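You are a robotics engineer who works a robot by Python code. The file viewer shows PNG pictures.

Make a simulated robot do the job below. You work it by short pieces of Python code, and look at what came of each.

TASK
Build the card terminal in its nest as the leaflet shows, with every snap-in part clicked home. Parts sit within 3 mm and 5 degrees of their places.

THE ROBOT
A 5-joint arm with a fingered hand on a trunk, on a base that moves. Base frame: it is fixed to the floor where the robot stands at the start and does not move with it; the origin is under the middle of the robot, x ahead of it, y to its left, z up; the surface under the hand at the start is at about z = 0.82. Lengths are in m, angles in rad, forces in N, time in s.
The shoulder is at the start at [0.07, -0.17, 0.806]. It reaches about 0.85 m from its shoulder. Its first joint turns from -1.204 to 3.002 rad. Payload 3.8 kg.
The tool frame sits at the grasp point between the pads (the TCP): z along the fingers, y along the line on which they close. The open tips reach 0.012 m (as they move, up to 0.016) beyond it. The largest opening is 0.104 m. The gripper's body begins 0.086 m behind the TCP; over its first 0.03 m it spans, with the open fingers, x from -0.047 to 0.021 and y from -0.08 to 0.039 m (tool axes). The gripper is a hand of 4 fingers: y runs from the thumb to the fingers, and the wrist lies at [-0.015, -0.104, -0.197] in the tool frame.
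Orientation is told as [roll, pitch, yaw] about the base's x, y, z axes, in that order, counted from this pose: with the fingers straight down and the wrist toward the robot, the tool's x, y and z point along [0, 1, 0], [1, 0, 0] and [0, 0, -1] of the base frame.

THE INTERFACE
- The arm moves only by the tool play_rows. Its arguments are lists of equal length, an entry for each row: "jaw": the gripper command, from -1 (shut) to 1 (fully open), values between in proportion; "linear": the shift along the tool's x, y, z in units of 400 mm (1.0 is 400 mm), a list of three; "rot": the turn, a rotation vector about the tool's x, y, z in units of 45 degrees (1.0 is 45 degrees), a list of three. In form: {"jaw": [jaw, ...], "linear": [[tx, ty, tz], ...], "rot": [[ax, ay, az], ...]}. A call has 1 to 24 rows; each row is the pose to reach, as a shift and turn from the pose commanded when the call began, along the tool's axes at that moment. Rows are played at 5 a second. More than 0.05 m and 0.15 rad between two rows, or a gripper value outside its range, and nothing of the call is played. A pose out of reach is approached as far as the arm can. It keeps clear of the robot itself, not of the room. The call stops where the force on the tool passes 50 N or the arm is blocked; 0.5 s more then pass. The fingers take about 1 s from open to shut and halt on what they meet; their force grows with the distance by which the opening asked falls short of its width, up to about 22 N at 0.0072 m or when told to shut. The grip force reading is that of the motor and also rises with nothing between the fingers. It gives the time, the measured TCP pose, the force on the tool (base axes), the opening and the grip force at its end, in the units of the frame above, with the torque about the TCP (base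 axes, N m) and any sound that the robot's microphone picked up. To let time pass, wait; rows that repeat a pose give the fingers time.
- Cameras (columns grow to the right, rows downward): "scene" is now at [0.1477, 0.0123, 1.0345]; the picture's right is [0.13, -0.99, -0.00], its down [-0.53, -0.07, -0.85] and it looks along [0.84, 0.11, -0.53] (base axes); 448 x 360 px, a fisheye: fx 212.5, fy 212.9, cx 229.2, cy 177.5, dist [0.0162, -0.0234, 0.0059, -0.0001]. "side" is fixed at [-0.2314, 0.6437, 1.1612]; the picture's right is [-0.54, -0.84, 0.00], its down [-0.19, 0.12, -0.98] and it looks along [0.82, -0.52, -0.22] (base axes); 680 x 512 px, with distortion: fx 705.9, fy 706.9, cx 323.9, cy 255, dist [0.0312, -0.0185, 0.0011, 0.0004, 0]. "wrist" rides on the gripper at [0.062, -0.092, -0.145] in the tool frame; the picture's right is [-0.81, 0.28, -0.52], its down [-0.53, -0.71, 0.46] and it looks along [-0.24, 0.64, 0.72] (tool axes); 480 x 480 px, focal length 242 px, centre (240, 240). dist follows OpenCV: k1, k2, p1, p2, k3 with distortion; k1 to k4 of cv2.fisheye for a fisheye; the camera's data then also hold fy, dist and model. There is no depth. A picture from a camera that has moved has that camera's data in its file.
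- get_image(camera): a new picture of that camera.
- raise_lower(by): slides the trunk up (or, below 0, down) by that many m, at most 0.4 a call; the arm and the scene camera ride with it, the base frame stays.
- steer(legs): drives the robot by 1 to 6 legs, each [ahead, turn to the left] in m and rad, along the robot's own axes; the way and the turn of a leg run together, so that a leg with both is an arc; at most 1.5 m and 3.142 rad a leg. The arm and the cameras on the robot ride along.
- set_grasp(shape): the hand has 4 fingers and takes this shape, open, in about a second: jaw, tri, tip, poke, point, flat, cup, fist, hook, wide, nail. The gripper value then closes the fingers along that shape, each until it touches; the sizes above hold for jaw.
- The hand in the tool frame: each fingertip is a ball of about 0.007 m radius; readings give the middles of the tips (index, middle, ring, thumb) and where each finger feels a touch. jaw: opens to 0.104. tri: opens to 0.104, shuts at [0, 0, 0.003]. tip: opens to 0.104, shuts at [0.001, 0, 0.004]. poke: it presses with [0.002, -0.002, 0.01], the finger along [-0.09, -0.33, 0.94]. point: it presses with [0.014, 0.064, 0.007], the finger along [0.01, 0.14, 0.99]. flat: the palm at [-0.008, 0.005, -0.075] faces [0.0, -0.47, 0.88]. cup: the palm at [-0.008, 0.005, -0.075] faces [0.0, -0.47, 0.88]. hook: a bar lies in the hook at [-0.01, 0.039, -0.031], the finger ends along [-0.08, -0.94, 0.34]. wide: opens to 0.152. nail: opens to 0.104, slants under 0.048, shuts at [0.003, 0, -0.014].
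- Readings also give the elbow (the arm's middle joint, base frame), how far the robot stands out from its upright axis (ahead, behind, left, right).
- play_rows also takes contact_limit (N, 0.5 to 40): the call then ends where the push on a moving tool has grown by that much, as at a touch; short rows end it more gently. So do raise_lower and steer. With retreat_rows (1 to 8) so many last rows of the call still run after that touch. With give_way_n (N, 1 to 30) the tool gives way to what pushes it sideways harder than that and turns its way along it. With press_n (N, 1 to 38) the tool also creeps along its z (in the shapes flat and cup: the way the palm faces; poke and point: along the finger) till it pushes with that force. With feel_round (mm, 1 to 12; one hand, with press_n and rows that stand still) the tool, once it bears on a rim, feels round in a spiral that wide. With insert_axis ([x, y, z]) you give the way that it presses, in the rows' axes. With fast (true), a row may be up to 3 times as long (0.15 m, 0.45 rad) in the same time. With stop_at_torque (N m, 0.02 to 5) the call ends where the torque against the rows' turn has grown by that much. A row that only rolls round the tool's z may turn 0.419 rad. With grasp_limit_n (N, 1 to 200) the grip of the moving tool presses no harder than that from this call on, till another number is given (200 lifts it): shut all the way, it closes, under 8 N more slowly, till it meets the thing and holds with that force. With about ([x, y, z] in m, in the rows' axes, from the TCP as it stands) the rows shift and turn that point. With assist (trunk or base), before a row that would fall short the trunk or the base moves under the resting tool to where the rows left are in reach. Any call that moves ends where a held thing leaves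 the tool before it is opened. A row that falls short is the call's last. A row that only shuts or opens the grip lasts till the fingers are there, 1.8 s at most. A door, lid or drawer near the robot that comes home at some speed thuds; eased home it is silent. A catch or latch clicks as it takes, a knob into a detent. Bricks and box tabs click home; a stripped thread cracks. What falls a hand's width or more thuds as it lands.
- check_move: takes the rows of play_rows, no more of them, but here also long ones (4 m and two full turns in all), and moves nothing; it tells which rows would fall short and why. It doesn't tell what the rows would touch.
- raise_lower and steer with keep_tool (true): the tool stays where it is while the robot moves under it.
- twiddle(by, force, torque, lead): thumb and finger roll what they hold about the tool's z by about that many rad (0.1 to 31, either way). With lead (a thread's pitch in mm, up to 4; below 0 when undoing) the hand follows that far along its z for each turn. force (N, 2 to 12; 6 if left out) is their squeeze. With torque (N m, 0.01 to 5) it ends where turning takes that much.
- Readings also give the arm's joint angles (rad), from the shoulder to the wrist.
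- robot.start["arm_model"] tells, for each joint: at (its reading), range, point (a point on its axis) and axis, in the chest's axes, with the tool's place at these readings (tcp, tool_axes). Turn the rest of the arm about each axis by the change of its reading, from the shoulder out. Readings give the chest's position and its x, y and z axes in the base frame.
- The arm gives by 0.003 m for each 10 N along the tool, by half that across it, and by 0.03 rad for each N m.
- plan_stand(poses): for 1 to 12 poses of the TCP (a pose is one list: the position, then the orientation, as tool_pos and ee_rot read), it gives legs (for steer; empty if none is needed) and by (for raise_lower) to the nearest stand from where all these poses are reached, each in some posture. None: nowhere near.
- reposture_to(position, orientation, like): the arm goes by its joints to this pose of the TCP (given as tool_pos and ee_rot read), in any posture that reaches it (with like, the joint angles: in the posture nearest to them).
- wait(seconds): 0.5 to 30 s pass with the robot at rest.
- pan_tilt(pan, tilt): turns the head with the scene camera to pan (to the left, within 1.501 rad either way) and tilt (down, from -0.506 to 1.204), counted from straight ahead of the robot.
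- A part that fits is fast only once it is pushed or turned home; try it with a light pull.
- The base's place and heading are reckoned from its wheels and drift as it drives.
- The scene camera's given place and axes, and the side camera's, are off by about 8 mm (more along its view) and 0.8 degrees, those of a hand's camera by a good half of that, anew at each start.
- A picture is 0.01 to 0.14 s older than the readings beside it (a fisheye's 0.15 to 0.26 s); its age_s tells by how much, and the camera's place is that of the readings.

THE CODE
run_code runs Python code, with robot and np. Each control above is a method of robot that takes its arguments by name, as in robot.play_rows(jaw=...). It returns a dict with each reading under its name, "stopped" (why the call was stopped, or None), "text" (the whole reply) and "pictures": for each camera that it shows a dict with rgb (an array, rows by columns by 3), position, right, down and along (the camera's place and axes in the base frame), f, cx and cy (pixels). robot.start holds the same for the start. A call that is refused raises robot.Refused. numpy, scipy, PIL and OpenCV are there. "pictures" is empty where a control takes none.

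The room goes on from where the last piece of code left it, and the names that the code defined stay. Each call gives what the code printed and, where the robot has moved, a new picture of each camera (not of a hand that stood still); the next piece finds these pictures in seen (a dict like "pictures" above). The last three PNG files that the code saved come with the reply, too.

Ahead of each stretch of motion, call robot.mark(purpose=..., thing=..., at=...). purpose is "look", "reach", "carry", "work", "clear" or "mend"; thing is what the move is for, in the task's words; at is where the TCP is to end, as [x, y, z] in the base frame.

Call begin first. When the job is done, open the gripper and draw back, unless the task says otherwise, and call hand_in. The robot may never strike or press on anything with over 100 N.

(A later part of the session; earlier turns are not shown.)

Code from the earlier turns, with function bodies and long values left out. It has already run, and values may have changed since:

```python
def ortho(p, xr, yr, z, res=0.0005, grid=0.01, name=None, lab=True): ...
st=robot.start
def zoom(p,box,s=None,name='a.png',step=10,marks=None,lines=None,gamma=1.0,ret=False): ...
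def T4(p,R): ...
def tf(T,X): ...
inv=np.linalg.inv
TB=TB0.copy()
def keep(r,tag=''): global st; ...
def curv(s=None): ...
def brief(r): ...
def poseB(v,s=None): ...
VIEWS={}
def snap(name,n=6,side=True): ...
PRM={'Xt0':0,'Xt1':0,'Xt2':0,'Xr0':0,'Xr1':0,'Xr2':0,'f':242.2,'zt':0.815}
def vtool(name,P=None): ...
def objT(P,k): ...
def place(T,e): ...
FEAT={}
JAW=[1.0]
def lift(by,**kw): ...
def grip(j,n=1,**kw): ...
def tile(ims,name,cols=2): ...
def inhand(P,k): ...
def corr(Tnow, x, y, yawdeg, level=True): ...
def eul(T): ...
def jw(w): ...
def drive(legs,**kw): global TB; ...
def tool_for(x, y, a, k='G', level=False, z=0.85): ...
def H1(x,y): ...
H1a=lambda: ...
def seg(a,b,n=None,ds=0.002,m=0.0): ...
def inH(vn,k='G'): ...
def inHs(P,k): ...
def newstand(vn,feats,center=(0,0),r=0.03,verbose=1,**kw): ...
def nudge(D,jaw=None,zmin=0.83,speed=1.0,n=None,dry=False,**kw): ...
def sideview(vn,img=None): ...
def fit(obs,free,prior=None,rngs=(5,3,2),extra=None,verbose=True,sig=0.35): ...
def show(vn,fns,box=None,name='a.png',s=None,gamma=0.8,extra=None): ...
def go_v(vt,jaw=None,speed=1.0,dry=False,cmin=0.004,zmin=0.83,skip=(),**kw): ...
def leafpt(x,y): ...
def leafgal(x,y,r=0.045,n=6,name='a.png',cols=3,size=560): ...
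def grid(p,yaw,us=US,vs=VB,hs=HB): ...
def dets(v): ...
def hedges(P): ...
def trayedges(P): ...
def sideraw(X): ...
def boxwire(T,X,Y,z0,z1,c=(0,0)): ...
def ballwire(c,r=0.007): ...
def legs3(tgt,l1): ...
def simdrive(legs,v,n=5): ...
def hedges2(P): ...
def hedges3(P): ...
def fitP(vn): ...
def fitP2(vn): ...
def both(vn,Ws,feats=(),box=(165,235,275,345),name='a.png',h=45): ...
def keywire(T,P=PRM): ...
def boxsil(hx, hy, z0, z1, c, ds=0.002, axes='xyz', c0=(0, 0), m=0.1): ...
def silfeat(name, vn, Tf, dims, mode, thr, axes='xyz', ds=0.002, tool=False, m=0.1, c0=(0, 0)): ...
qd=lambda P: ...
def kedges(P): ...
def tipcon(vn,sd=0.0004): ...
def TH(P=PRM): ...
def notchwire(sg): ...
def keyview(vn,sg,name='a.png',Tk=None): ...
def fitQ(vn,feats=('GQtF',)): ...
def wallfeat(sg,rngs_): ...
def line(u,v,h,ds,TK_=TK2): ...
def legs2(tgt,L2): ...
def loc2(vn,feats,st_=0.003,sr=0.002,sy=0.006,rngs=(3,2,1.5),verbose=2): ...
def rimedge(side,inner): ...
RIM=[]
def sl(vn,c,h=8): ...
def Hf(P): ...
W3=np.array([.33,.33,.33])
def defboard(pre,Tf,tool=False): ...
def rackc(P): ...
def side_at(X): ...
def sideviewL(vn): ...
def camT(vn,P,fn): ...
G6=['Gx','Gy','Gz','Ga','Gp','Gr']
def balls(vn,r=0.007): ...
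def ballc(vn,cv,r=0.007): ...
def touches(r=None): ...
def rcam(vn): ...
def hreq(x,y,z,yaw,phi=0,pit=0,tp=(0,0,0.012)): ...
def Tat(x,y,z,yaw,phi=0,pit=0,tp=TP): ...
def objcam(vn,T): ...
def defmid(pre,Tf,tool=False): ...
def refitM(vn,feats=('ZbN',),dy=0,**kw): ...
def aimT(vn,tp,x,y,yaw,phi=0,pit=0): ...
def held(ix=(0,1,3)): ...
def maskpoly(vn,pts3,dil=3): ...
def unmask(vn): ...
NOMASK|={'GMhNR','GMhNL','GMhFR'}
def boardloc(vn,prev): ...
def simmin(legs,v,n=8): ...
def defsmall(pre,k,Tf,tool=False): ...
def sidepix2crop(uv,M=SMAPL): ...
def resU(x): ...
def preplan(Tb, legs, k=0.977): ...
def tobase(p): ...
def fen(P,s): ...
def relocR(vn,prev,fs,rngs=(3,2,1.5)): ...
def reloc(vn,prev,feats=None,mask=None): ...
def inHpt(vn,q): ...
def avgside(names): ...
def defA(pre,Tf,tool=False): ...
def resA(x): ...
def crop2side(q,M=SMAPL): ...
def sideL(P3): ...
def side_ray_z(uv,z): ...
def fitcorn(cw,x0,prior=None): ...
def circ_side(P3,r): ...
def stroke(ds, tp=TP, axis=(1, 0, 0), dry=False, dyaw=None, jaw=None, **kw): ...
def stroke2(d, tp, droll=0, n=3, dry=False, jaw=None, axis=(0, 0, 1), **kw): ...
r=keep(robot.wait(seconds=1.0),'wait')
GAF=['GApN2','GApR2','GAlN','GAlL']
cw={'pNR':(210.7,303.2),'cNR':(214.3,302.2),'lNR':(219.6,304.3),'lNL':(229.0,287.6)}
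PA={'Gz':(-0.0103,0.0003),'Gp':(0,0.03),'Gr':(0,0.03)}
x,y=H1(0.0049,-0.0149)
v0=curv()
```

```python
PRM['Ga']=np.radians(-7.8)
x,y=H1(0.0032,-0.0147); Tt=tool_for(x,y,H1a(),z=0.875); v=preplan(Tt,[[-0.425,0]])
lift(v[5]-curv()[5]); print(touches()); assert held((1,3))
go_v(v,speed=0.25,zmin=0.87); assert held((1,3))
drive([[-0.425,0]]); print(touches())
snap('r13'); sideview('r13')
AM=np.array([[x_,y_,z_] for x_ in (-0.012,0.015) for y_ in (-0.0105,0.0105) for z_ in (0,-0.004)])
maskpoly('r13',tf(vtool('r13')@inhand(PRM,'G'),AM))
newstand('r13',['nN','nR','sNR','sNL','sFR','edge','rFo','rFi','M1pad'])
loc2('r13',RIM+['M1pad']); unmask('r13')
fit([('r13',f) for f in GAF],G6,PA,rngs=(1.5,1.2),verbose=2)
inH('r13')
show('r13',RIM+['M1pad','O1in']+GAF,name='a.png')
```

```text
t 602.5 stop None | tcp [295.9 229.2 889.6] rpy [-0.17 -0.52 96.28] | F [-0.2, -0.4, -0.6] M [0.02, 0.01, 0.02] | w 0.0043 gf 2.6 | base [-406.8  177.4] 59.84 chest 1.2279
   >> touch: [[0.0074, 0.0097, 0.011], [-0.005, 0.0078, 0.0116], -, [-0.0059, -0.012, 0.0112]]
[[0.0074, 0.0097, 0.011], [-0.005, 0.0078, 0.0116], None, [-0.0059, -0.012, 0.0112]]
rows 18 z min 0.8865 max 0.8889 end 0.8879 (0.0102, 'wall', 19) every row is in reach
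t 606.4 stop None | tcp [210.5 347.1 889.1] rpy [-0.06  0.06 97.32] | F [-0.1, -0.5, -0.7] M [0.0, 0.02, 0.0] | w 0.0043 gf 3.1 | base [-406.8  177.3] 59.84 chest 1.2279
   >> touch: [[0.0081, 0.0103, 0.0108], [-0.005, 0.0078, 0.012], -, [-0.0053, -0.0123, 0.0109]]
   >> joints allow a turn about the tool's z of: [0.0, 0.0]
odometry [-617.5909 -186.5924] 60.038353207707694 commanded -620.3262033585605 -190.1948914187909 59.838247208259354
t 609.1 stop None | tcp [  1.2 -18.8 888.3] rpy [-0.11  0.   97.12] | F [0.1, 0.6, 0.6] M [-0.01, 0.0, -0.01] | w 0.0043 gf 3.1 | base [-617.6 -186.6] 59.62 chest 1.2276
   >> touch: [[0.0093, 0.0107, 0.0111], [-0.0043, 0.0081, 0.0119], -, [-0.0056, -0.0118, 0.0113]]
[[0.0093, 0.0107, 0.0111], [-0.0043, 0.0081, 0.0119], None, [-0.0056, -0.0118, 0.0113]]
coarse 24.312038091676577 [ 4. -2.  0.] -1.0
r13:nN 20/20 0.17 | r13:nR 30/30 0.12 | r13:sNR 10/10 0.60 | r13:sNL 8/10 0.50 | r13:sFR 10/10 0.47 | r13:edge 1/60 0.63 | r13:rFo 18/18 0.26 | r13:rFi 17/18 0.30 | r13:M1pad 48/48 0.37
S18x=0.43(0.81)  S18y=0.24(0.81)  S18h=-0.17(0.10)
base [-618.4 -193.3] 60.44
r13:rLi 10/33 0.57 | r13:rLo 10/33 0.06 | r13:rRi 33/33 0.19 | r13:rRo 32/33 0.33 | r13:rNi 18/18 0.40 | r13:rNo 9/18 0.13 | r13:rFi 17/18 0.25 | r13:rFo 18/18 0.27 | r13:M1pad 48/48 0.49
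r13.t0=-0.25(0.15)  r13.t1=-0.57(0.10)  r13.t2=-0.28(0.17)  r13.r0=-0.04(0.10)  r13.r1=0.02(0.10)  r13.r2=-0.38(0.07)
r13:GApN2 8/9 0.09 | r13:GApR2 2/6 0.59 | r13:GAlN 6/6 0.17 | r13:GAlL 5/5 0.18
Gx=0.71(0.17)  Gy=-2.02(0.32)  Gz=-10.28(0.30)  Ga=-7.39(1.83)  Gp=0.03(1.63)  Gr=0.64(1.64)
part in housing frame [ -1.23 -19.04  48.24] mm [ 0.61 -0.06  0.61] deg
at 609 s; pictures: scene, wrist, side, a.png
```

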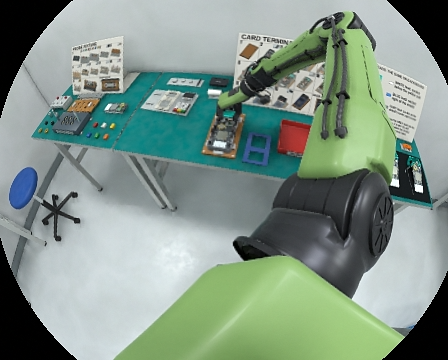

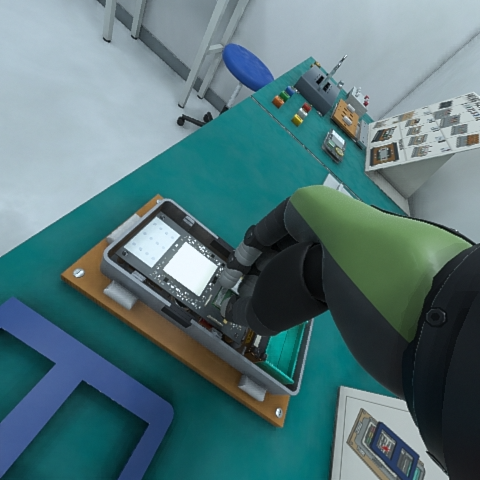

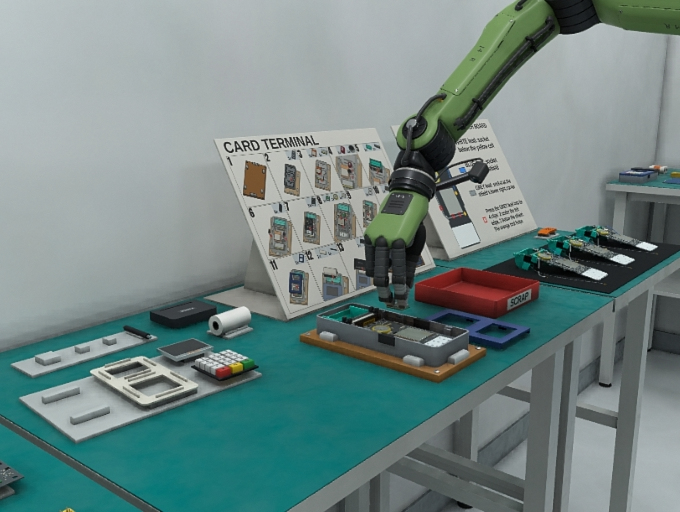

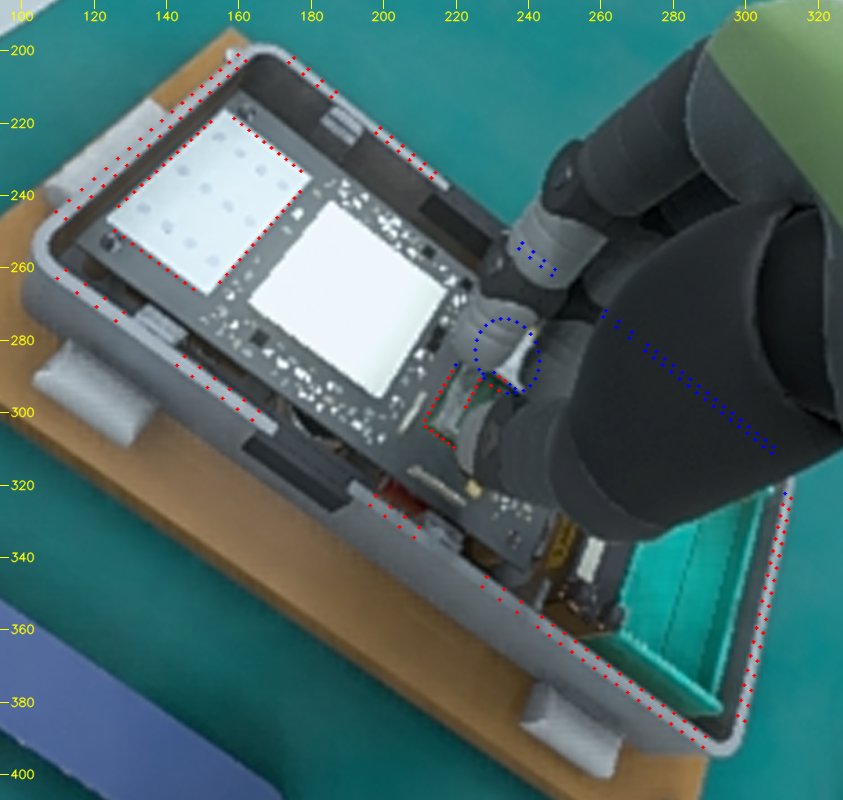

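```python
PRM.update({'Gx':0.0007,'Gy':-0.0023,'Gz':-0.01027,'Ga':np.radians(-7.7),'Gp':0.0,'Gr':np.radians(0.7)})
Tn=inH('r13'); x,y=H1(0.0032,-0.0147)
D=corr(Tn,x,y,H1a()); dz=nudge(D,dry=True); nudge(D,n=2); assert held((1,3))
zs=Tn[2,3]+dz-PRM['Nz']
lift(-(zs-0.028),contact_limit=2); print(touches())
snap('r14',n=8); sideview('r14'); reloc('r14','r13',mask=AM); inH('r14')
FEAT['ribN']=((lambda P: place(inHs(P,'M1')@inv(objT(P,'M1')),seg((-0.0094,-0.009,0.0172),(-0.0094,-0.0205,0.0172),7))),'ridge',5)
FEAT['ribR']=((lambda P: place(inHs(P,'M1')@inv(objT(P,'M1')),seg((-0.003,-0.0259,0.0172),(0.012,-0.0259,0.0172),8))),'ridge',5)
show('r14',GAF+['ribN','ribR'],name='a.png',box=(190,270,255,330),s=16)
zoom(VIEWS['r14']['side'],(365,300,425,345),name='b.png')
```

```text
part in housing frame [ -1.2  -19.32  48.25] mm [ 0.67 -0.1   0.3 ] deg
nudge mm [4.46 4.73 6.56] chest off 3.4
nudge mm [4.46 4.73 6.56] chest off 3.4
t 610.0 stop None | tcp [  0.4 -13.4 894. ] rpy [-0.    0.34 97.61] | F [-0.1, -1.2, 0.2] M [0.0, -0.02, -0.02] | w 0.0043 gf 3.0 | base [-619.5 -193.7] 60.42 chest 1.2272
   >> touch: [[0.0085, 0.0095, 0.0114], [-0.0056, 0.0083, 0.0123], -, [-0.0063, -0.0122, 0.0102]]
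   >> joints allow a turn about the tool's z of: [0.0, 0.0]
t 612.1 stop None | tcp [  2.6 -13.6 869.5] rpy [-0.23  0.52 97.38] | F [1.1, -0.2, 0.3] M [0.0, 0.0, -0.02] | w 0.0043 gf 3.6 | base [-619.2 -193.7] 60.39 chest 1.2029
   >> touch: [[0.0075, 0.0097, 0.0107], [-0.0045, 0.008, 0.012], -, [-0.0066, -0.0117, 0.0111]]
[[0.0075, 0.0097, 0.0107], [-0.0045, 0.008, 0.012], None, [-0.0066, -0.0117, 0.0111]]
r14:rLi 10/33 0.50 | r14:rLo 10/33 0.09 | r14:rRi 33/33 0.17 | r14:rRo 30/33 0.33 | r14:rNi 18/18 0.45 | r14:rNo 9/18 0.30 | r14:rFi 18/18 0.24 | r14:rFo 18/18 0.28 | r14:M1pad 48/48 0.61
r14.t0=0.13(0.12)  r14.t1=0.26(0.09)  r14.t2=-1.12(0.15)  r14.r0=-0.09(0.10)  r14.r1=0.02(0.10)  r14.r2=-0.38(0.07)
part in housing frame [  3.86 -15.6   28.64] mm [ 0.12 -0.27 -0.26] deg
at 612 s; pictures: scene, wrist, side, a.png, b.png
```

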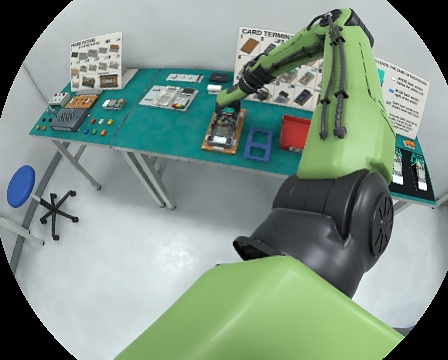

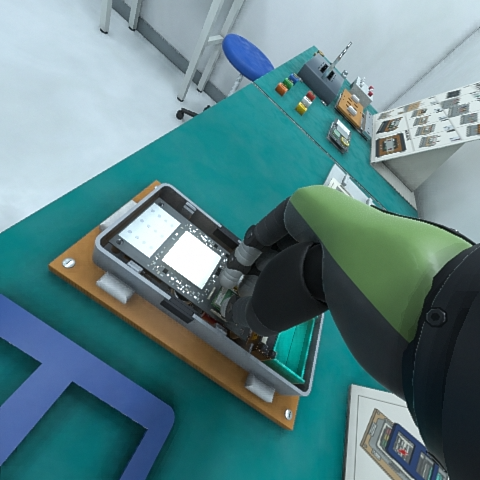

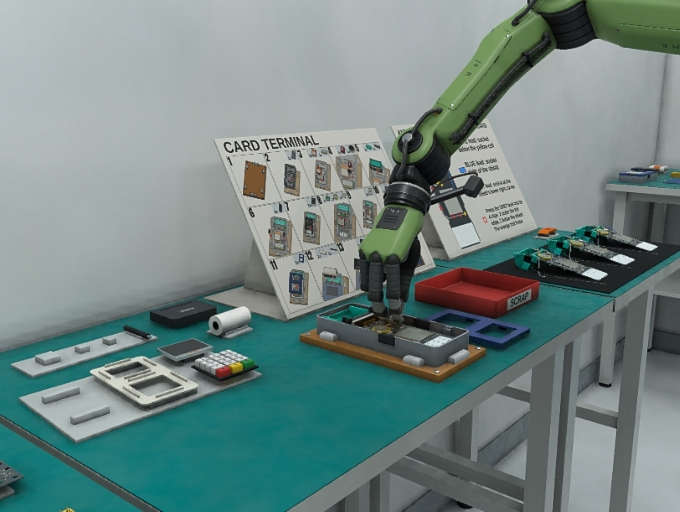

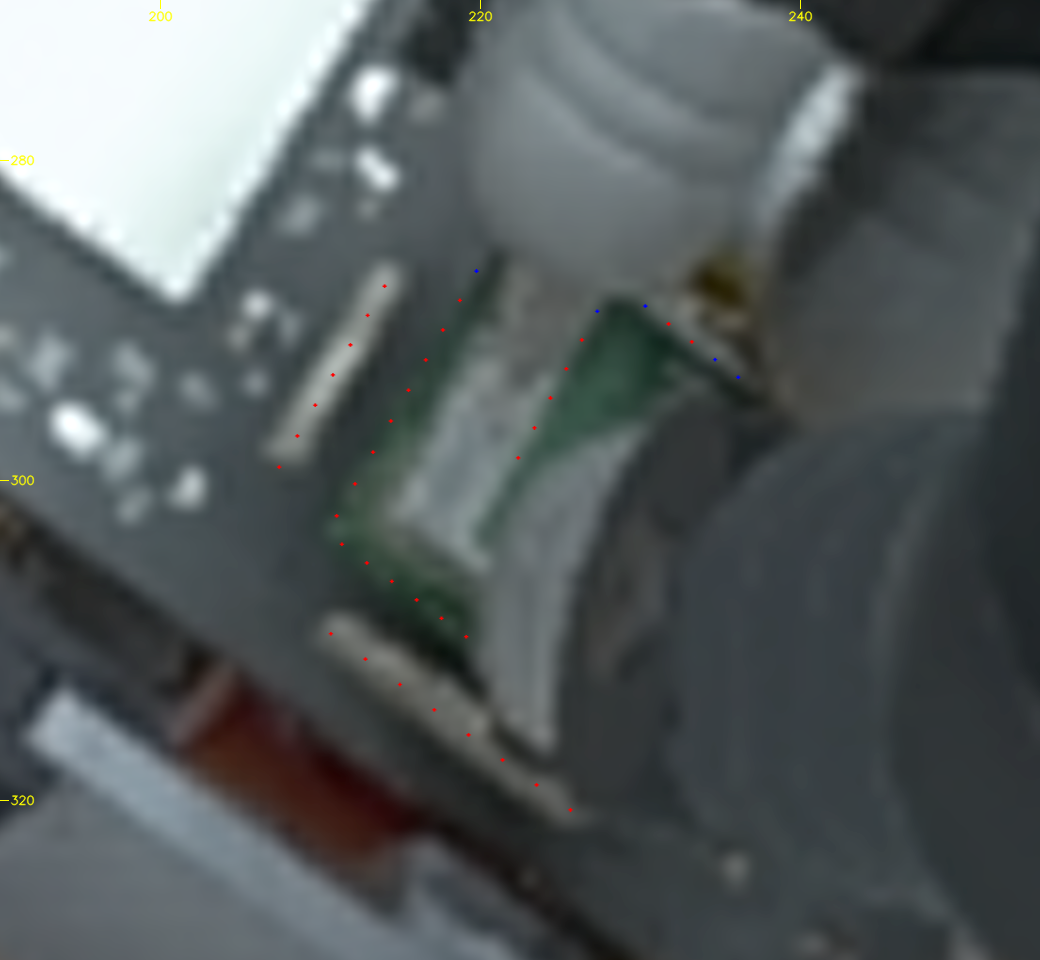

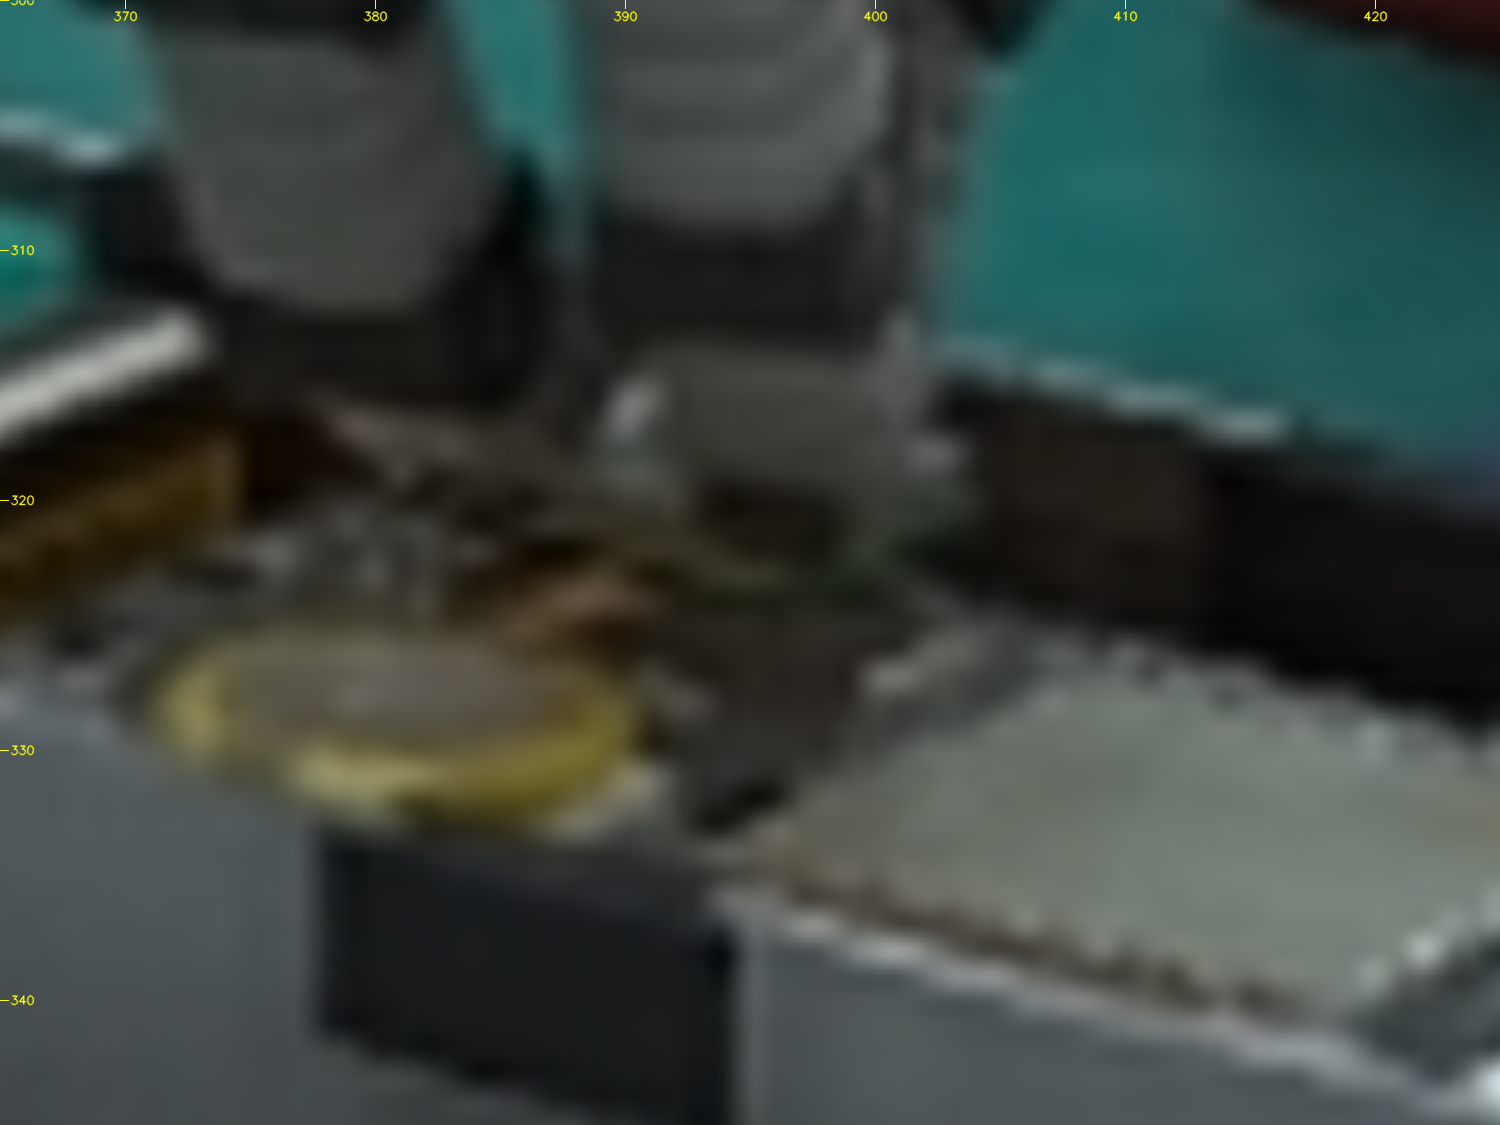

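```python
D=T4([-0.0011,0.0002,0],np.eye(3)); dz=nudge(D,dry=True); nudge(D)
lift(-(0.004+dz),contact_limit=2); print(touches())
snap('r15',n=8); sideview('r15'); reloc('r15','r14',mask=AM); inH('r15')
show('r15',GAF+['ribN','ribR'],name='a.png',box=(195,275,245,325),s=20)
c=objcam('r15',vtool('r15')@inhand(PRM,'G'))
ortho(c,(-0.020,0.012),(-0.016,0.014),-0.0039,res=0.00004,grid=0.005,name='b.png');
```

```text
nudge mm [-1.1   0.2  -0.62] chest off -0.2
nudge mm [-1.1   0.2  -0.62] chest off -0.2
t 613.3 stop None | tcp [  0.2 -13.2 866.7] rpy [-0.06  0.52 97.61] | F [0.6, 0.4, 0.7] M [0.03, 0.01, -0.01] | w 0.0043 gf 3.1 | base [-619.1 -194. ] 60.41 chest 1.1995
   >> touch: [[0.0078, 0.01, 0.0117], [-0.0051, 0.0079, 0.0118], -, [-0.0056, -0.0111, 0.011]]
   >> joints allow a turn about the tool's z of: [0.0, 0.0]
t 614.0 stop None | tcp [  1.2 -13.1 864.3] rpy [-0.11  0.52 97.49] | F [0.3, 0.1, 0.0] M [0.01, 0.01, -0.04] | w 0.0043 gf 3.0 | base [-618.9 -194. ] 60.41 chest 1.1983
   >> touch: [[0.0084, 0.0099, 0.0108], [-0.0047, 0.0075, 0.0122], -, [-0.0063, -0.0122, 0.0111]]
[[0.0084, 0.0099, 0.0108], [-0.0047, 0.0075, 0.0122], None, [-0.0063, -0.0122, 0.0111]]
r15:rLi 10/33 0.56 | r15:rLo 10/33 0.05 | r15:rRi 33/33 0.15 | r15:rRo 26/33 0.36 | r15:rNi 18/18 0.45 | r15:rNo 9/18 0.18 | r15:rFi 18/18 0.23 | r15:rFo 18/18 0.26 | r15:M1pad 48/48 0.60
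r15.t0=0.07(0.11)  r15.t1=-0.19(0.09)  r15.t2=-0.27(0.14)  r15.r0=-0.12(0.10)  r15.r1=0.04(0.10)  r15.r2=-0.44(0.07)
part in housing frame [  2.36 -15.59  24.28] mm [ 0.08 -0.14 -0.21] deg
at 614 s; pictures: scene, wrist, side, a.png, b.png
```

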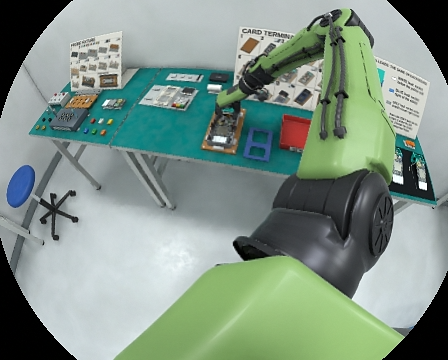

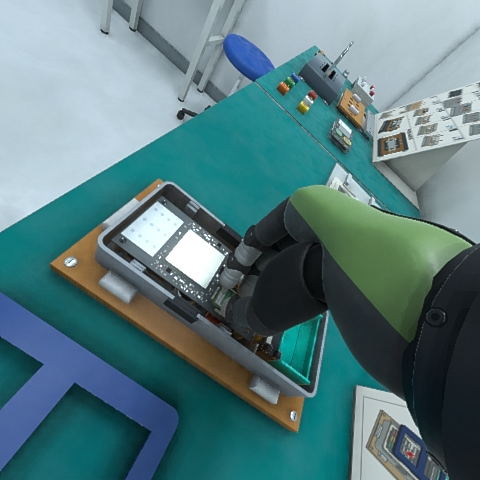

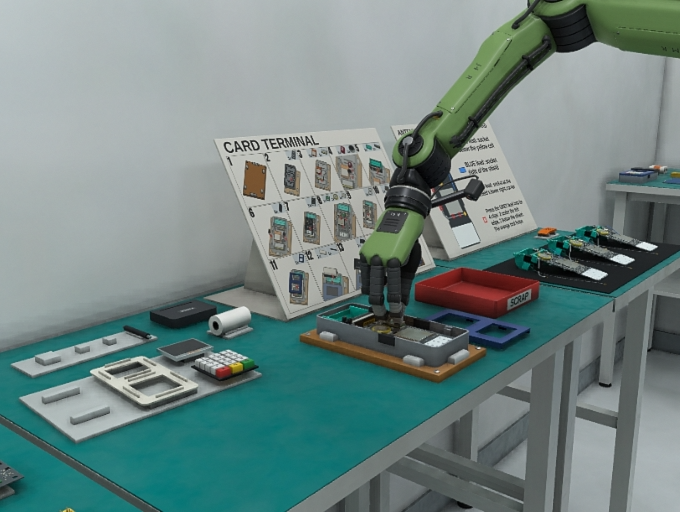

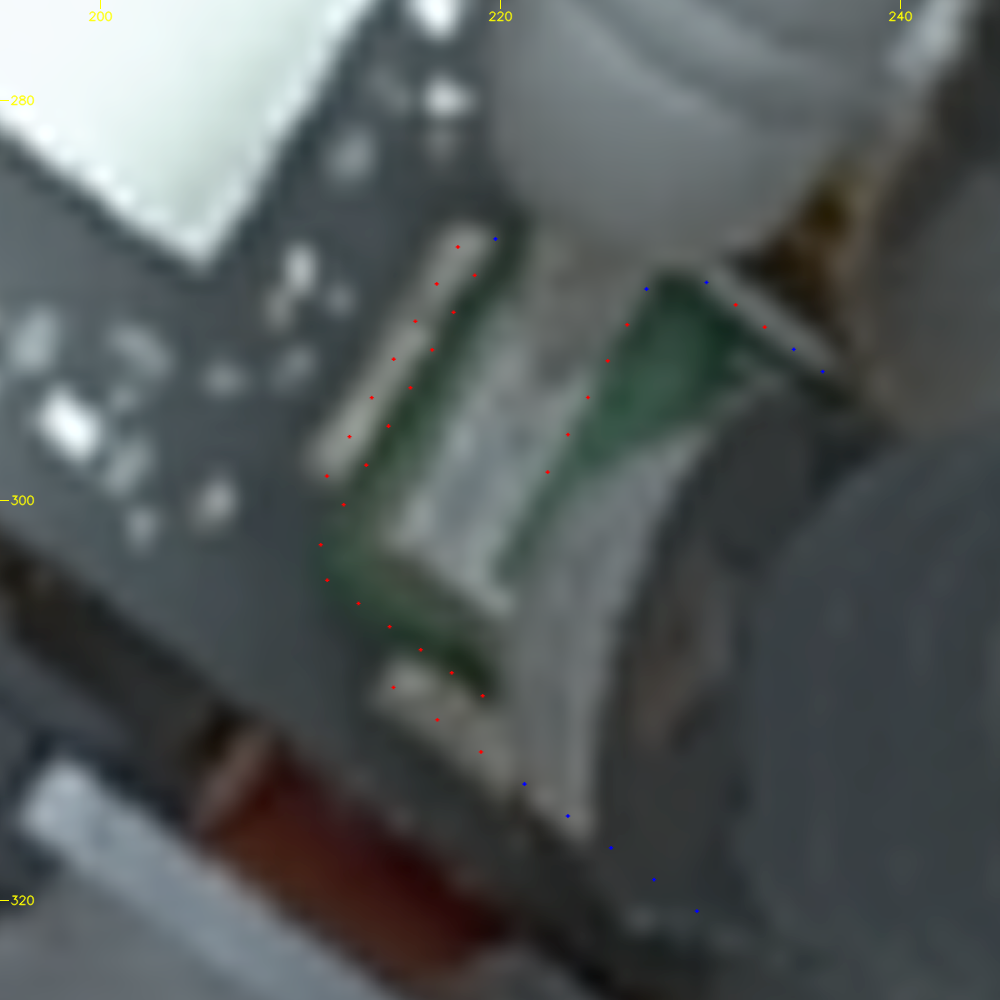

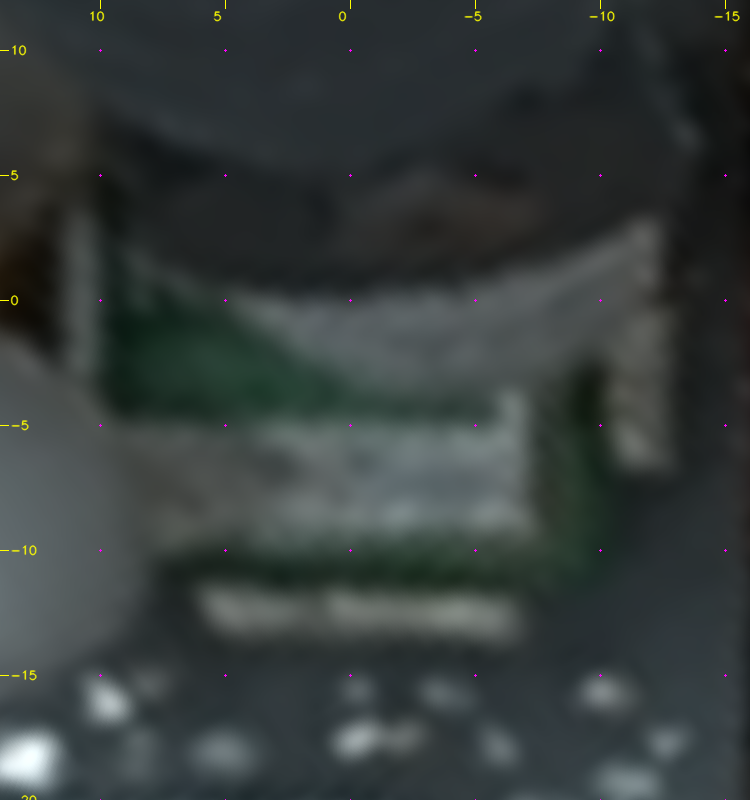

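```python
import inspect
print(st.keys())
print(brief(st))
```

```text
dict_keys(['stopped', 'text', 'time', 'tool_pos', 'ee_rot', 'ft_force', 'moment', 'gripper_width', 'grip_force', 'shape', 'fingertips', 'touch', 'joint angles', 'elbow', 'trunk travel left (down, up)', 'robot x, y, heading', 'stands out', 'chest position', 'chest axes', 'head pan, tilt', 'pictures'])
t 614.0 stop None | tcp [  1.2 -13.1 864.3] rpy [-0.11  0.52 97.49] | F [0.3, 0.1, 0.0] M [0.01, 0.01, -0.04] | w 0.0043 gf 3.0 | base [-618.9 -194. ] 60.41 chest 1.1983
   >> touch: [[0.0084, 0.0099, 0.0108], [-0.0047, 0.0075, 0.0122], -, [-0.0063, -0.0122, 0.0111]]
None
at 614 s; pictures: none, as the robot has not moved
```

```python
robot.mark(purpose="carry",thing="radio module",at=[0.0012,-0.0131,0.859])
r=lift(-0.006,contact_limit=2)
print(touches())
snap('r16')
```

```text
t 615.0 stop the force on the tool changed by as much as was asked; the commanded pose is now the measured one | tcp [  0.2 -12.7 862.4] rpy [-0.11  0.52 97.49] | F [0.3, 1.2, 0.5] M [0.02, -0.06, -0.01] | w 0.0043 gf 3.3 | base [-619.  -193.9] 60.4 chest 1.1953
   >> touch: [[0.0088, 0.0095, 0.0116], [-0.0051, 0.008, 0.0117], -, [-0.0052, -0.0119, 0.011]]
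   >> heard: snap
   >> stopped: the force on the tool changed by as much as was asked; the commanded pose is now the measured one
[[0.0088, 0.0095, 0.0116], [-0.0051, 0.008, 0.0117], None, [-0.0052, -0.0119, 0.011]]
at 615 s; pictures: scene, wrist, side
```

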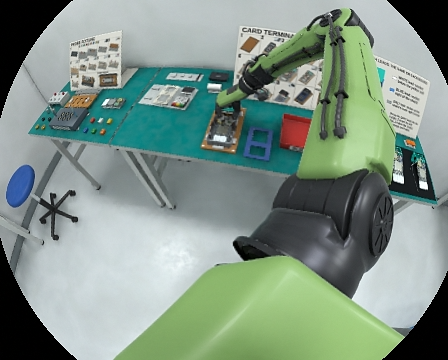

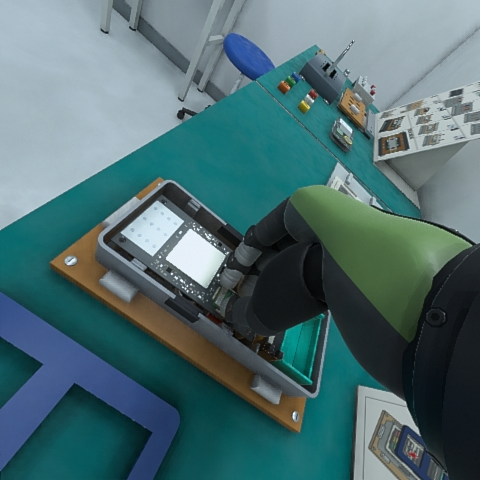

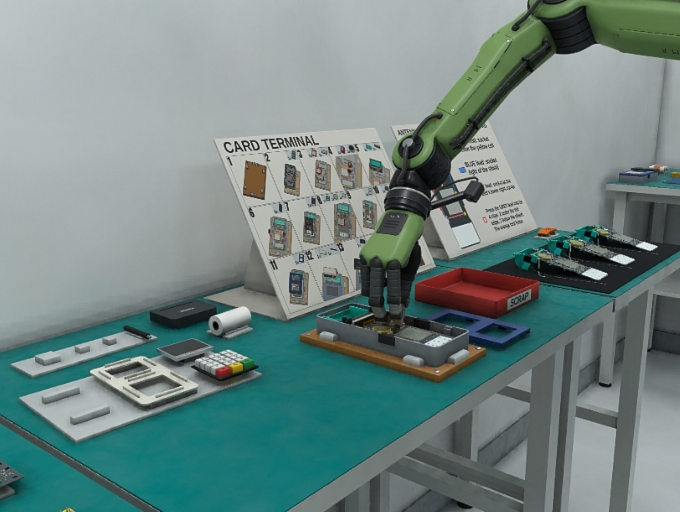

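```python
reloc('r16','r15',mask=AM)
print(GAF)
g0={k:PRM[k] for k in ['Gx','Gy','Gz','Ga','Gp','Gr']}
pri={'Gx':(g0['Gx'],0.001),'Gy':(g0['Gy'],0.001),'Gz':(g0['Gz'],0.0015),'Ga':(g0['Ga'],0.05),'Gp':(g0['Gp'],0.04),'Gr':(g0['Gr'],0.04)}
fit([('r16',f) for f in GAF],list(pri),pri,rngs=(3,2,1.5))
print(inH('r16'))
a=zoom(VIEWS['r15'],(200,250,290,340),8,None,10,gamma=0.7,ret=True); b=show('r16',GAF,(200,250,290,340),None,8,gamma=0.7)
tile([a,b],'a.png')
```

```text
r16:rLi 10/33 0.42 | r16:rLo 10/33 0.16 | r16:rRi 33/33 0.18 | r16:rRo 27/33 0.30 | r16:rNi 18/18 0.50 | r16:rNo 9/18 0.15 | r16:rFi 18/18 0.20 | r16:rFo 17/18 0.29 | r16:M1pad 48/48 0.21
r16.t0=0.98(0.11)  r16.t1=-0.44(0.09)  r16.t2=-0.65(0.14)  r16.r0=-0.13(0.10)  r16.r1=0.08(0.09)  r16.r2=-0.46(0.07)
['GApN2', 'GApR2', 'GAlN', 'GAlL']
r16:GApN2 7/9 0.05 | r16:GApR2 5/6 0.42 | r16:GAlN 6/6 0.11 | r16:GAlL 5/5 0.16
Gx=0.91(0.38)  Gy=-2.60(0.57)  Gz=-10.66(1.05)  Ga=-7.19(1.59)  Gp=-0.75(2.05)  Gr=0.58(1.96)
part in housing frame [  2.59 -15.7   21.62] mm [-0.04 -0.85  0.3 ] deg
[[ 0.9999  0.0025 -0.0148  0.0025]
 [-0.0025  1.      0.0008 -0.0157]
 [ 0.0148 -0.0008  0.9999  0.8511]
 [ 0.      0.      0.      1.    ]]
at 615 s; pictures: a.png
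```

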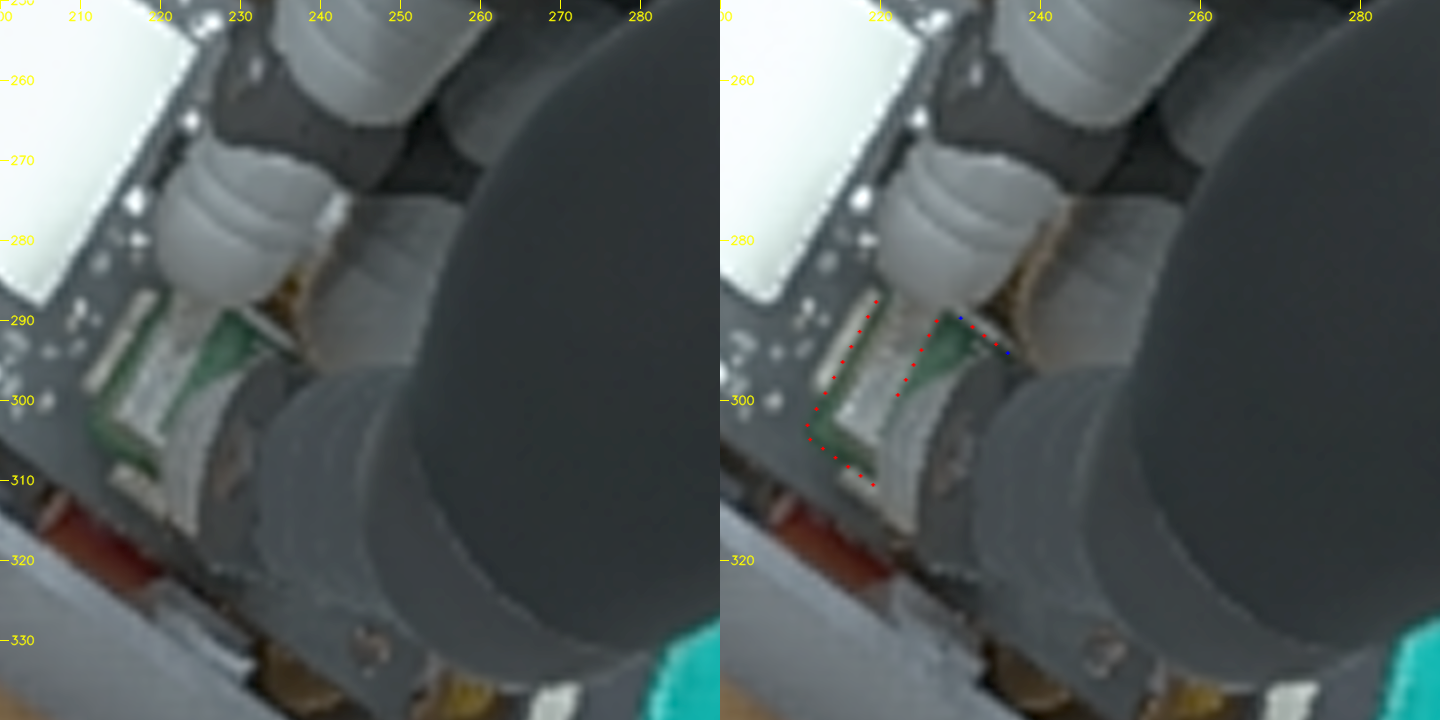

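```python
print(JAW)
robot.mark(purpose="clear",thing="radio module",at=[0.0002,-0.0127,0.90])
r=grip(jw(0.009),2)
print(touches())
if 'pop' not in r['text']:
    r=lift(0.012)
    snap('r17')
```

```text
[-1]
t 616.4 stop None | tcp [  0.2 -12.9 862.2] rpy [-0.11  0.52 97.61] | F [-0.6, -0.6, 1.7] M [0.02, 0.0, -0.01] | w 0.0103 gf 0.0 | base [-619.1 -194.1] 60.43 chest 1.1952
   >> mean force: [-0.02, -0.07, 1.17]
   >> touch: [-, [-0.008, 0.0134, 0.0111], -, -]
   >> joints allow a turn about the tool's z of: [0.0, 0.0]
   tips [[0.0084, 0.0124, 0.0037], [-0.0081, 0.0126, 0.0036], [-0.0249, -0.0068, -0.0551], [0.0003, -0.0124, 0.0033]]
[None, [-0.008, 0.0134, 0.0111], None, None]
t 617.3 stop None | tcp [  0.3 -13.  873.1] rpy [-0.11  0.52 97.38] | F [0.5, 0.0, 0.6] M [-0.01, 0.0, 0.03] | w 0.0099 gf 0.0 | base [-619.1 -193.9] 60.42 chest 1.2094
at 617 s; pictures: scene, wrist, side
```

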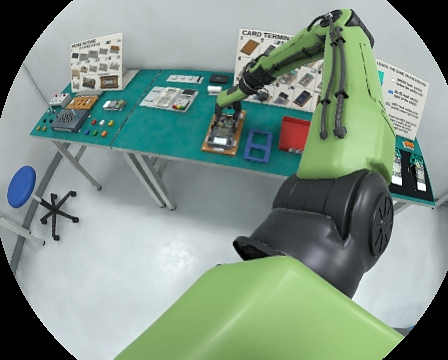

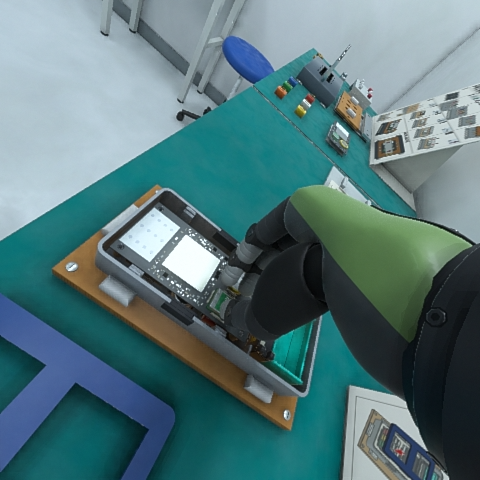

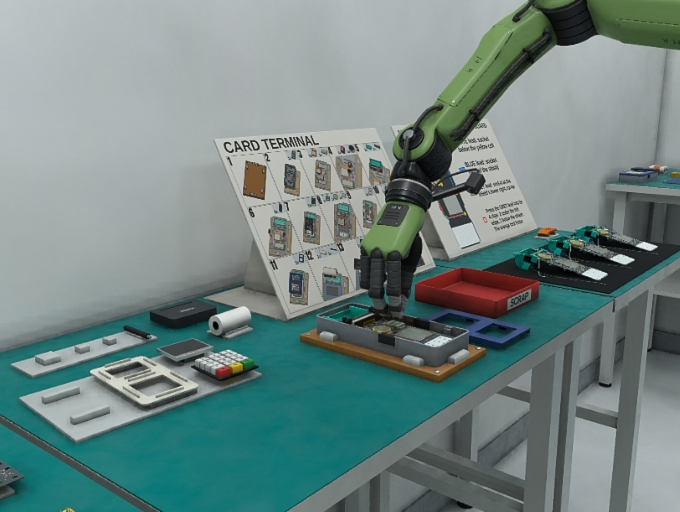

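```python
print([ (k,round(PRM[k]*1000,2)) for k in ['Fx','Fy','Fz','FL','FW','Fn0','Fn1','Ff0','Ff1','Fw','FT'] if k in PRM], np.degrees(PRM['Fa']))
print(list(VIEWS.keys()))
```

```text
[('Fx', np.float64(148.61)), ('Fy', np.float64(288.76)), ('Fz', np.float64(831.84)), ('FL', 131.8), ('FW', 73.0), ('Fn0', np.float64(-50.5)), ('Fn1', np.float64(-6.43)), ('Ff0', np.float64(20.07)), ('Ff1', np.float64(51.94)), ('Fw', 44.0), ('FT', 2.0)] -6.544588479052101
['h1', 'h2', 'h3', 'h4', 'h5', 'h6', 'w0', 'w1', 'h7', 'h8', 'h9', 'b1', 'b2', 'b3', 'b4', 'b5', 'b6', 'b7', 'b8', 'b9', 'b10', 'c1', 'c2', 'c3', 'c4', 'c5', 'c6', 'c7', 'c8', 'c9', 'c8s', 'c9s', 'c10', 'c10s', 'c11', 'c11s', 'c12', 'c13', 'c13s', 'c14', 'c14s', 'c15', 'c15s', 'c16', 'c16s', 'c17', 'c17s', 'c18', 'c18s', 'c19', 'c19s', 'c20', 'c20s', 'c21', 'c21s', 'c22', 'c22s', 'd0', 'd0s', 'd1', 'd1s', 'd2', 'd2s', 'd3', 'd3s', 'd4', 'd4s', 'd5', 'd5s', 'd6', 'd6s', 'd7', 'd7s', 'e1', 'e1s', 'e2', 'e2s', 'e3', 'e3s', 'e4', 'e4s', 'e5', 'e5s', 'e6', 'e6s', 'e7', 'e7s', 'e8', 'e8s', 'e9', 'e9s', 'e10', 'e10s', 'e11', 'e11s', 'f1', 'f1s', 'f2', 'f2s', 'f3', 'f3s', 'f4', 'f4s', 'f5', 'f5s', 'f6', 'f6s', 'f7', 'g1', 'g1s', 'g2', 'g2s', 'g3', 'g4', 'g4s', 'g5', 'g5s', 'g6', 'g6s', 'g7', 'g7s', 'g8', 'g8s', 'i1', 'i1s', 'c14x', 'c1x', 'd0x', 'i2', 'i2s', 'i3', 'i3s', 'i4', 'i4s', 'i5', 'i5s', 'i6', 'i6s', 'i7', 'i7s', 'i8', 'i8s', 'j1', 'j1s', 'j2', 'j2s', 'j3', 'j3s', 'j4', 'j5', 'j5s', 'j6', 'j6s', 'j7', 'j7s', 'j8', 'j8s', 'j9', 'j9s', 'j10', 'j10s', 'j11', 'j11s', 'j12', 'j12s', 'k0', 'k0s', 'k1', 'k1s', 'k2', 'k2s', 'k3', 'k3s', 'k4', 'k4s', 'k5', 'k5s', 'k6', 'k6s', 'k7', 'k7s', 'k8', 'k8s', 'k9', 'k9s', 'k10', 'k10s', 'k11', 'k11s', 'k12', 'k12s', 'sideR', 'l0', 'l0s', 'l1', 'l1s', 'l2', 'l2s', 'l3', 'l3s', 'l4', 'l4s',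 'l5', 'l5s', 'l6', 'l6s', 'l7', 'l7s', 'l8', 'l8s', 'l9', 'l9s', 'm0', 'm0s', 'm1', 'm1s', 'm2', 'm2s', 'm3', 'm3s', 'm1r', 'm2r', 'm3r', 'm4', 'm4r', 'm5', 'm5r', 'm6', 'm6r', 'm7', 'm7r', 'm8', 'm8r', 'm9', 'm9r', 'm10', 'm10r', 'm11', 'm11r', 'm12', 'm12r', 'm13', 'm13r', 'm14', 'm14r', 'm15', 'm15r', 'm16', 'm16r', 'm17', 'm17r', 'm18', 'm18r', 'm19', 'm19r', 'm20', 'm20r', 'm21', 'm21r', 'm22', 'm22r', 'm23', 'm23r', 'm24', 'm24r', 'm25', 'm25r', 'm26', 'm26r', 'm27', 'm27r', 'm28', 'm28r', 'm29', 'm29s', 'm30', 'm30s', 'm31', 'm31s', 'm32', 'm32s', 'm33', 'm33s', 'n0', 'n0s', 'n0r', 'n1', 'n2', 'n2r', 'n3', 'n3r', 'n4', 'n4r', 'n5', 'n5r', 'n6', 'n6r', 'n7', 'n7r', 'n8', 'n8r', 'n9', 'n9r', 'n10', 'n11', 'n11s', 'n12', 'n12s', 'n13', 'n13s', 'n14', 'n14s', 'n15', 'n15s', 'n16', 'n16s', 'n17', 'n17s', 'o0', 'o1', 'o1r', 'o2', 'o2r', 'o3', 'o4', 'o5', 'o5r', 'o6', 'o6s', 'o7', 'o7s', 'o8', 'o8s', 'o9', 'o9s', 'o10', 'o10s', 'o11', 'o11s', 'o12', 'o12s', 'o13', 'o13s', 'o14', 'o14s', 'o15', 'o15s', 'o16', 'o16s', 'o17', 'o17s', 'o18', 'o18s', 'o19', 'o19s', 'r0', 'r1', 'r1r', 'r2', 'r2r', 'r3', 'r3r', 'r4', 'r4r', 'r5', 'r5r', 'r6', 'r6r', 'r7', 'r7r', 'r8', 'r8r', 'r9', 'r10', 'r11', 'r11r', 'r12', 'r12r', 'r13', 'r13s', 'r14', 'r14s', 'r15', 'r15s', 'r16', 'r17']
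at 617 s; pictures: none, as the robot has not moved
```

```python
leafgal(0.29,0.135,name='a.png',n=3); leafgal(0.375,0.135,name='b.png',n=3); leafgal(0.05,0.05,name='c.png',n=3)
```

```text
(0.176, 'c4', array([314., 114.]), array([195., -31., -56.]))
(0.176, 'c6', array([325., 104.]), array([204., -30., -45.]))
(0.177, 'c7', array([323., 105.]), array([204., -29., -46.]))
(0.192, 'f3', array([371., 460.]), array([261., -88.,  45.]))
(0.194, 'c6', array([401., 177.]), array([ 204., -115.,  -45.]))
(0.195, 'c4', array([391., 185.]), array([ 195., -116.,  -56.]))
(0.193, 'e5', array([378., 454.]), array([ 221.,  -72., -156.]))
(0.2, 'r15', array([412., 459.]), array([ 254.,   70., -153.]))
(0.203, 'g2', array([211., 134.]), array([ 191.,   16., -112.]))
at 617 s; pictures: a.png, b.png, c.png
```

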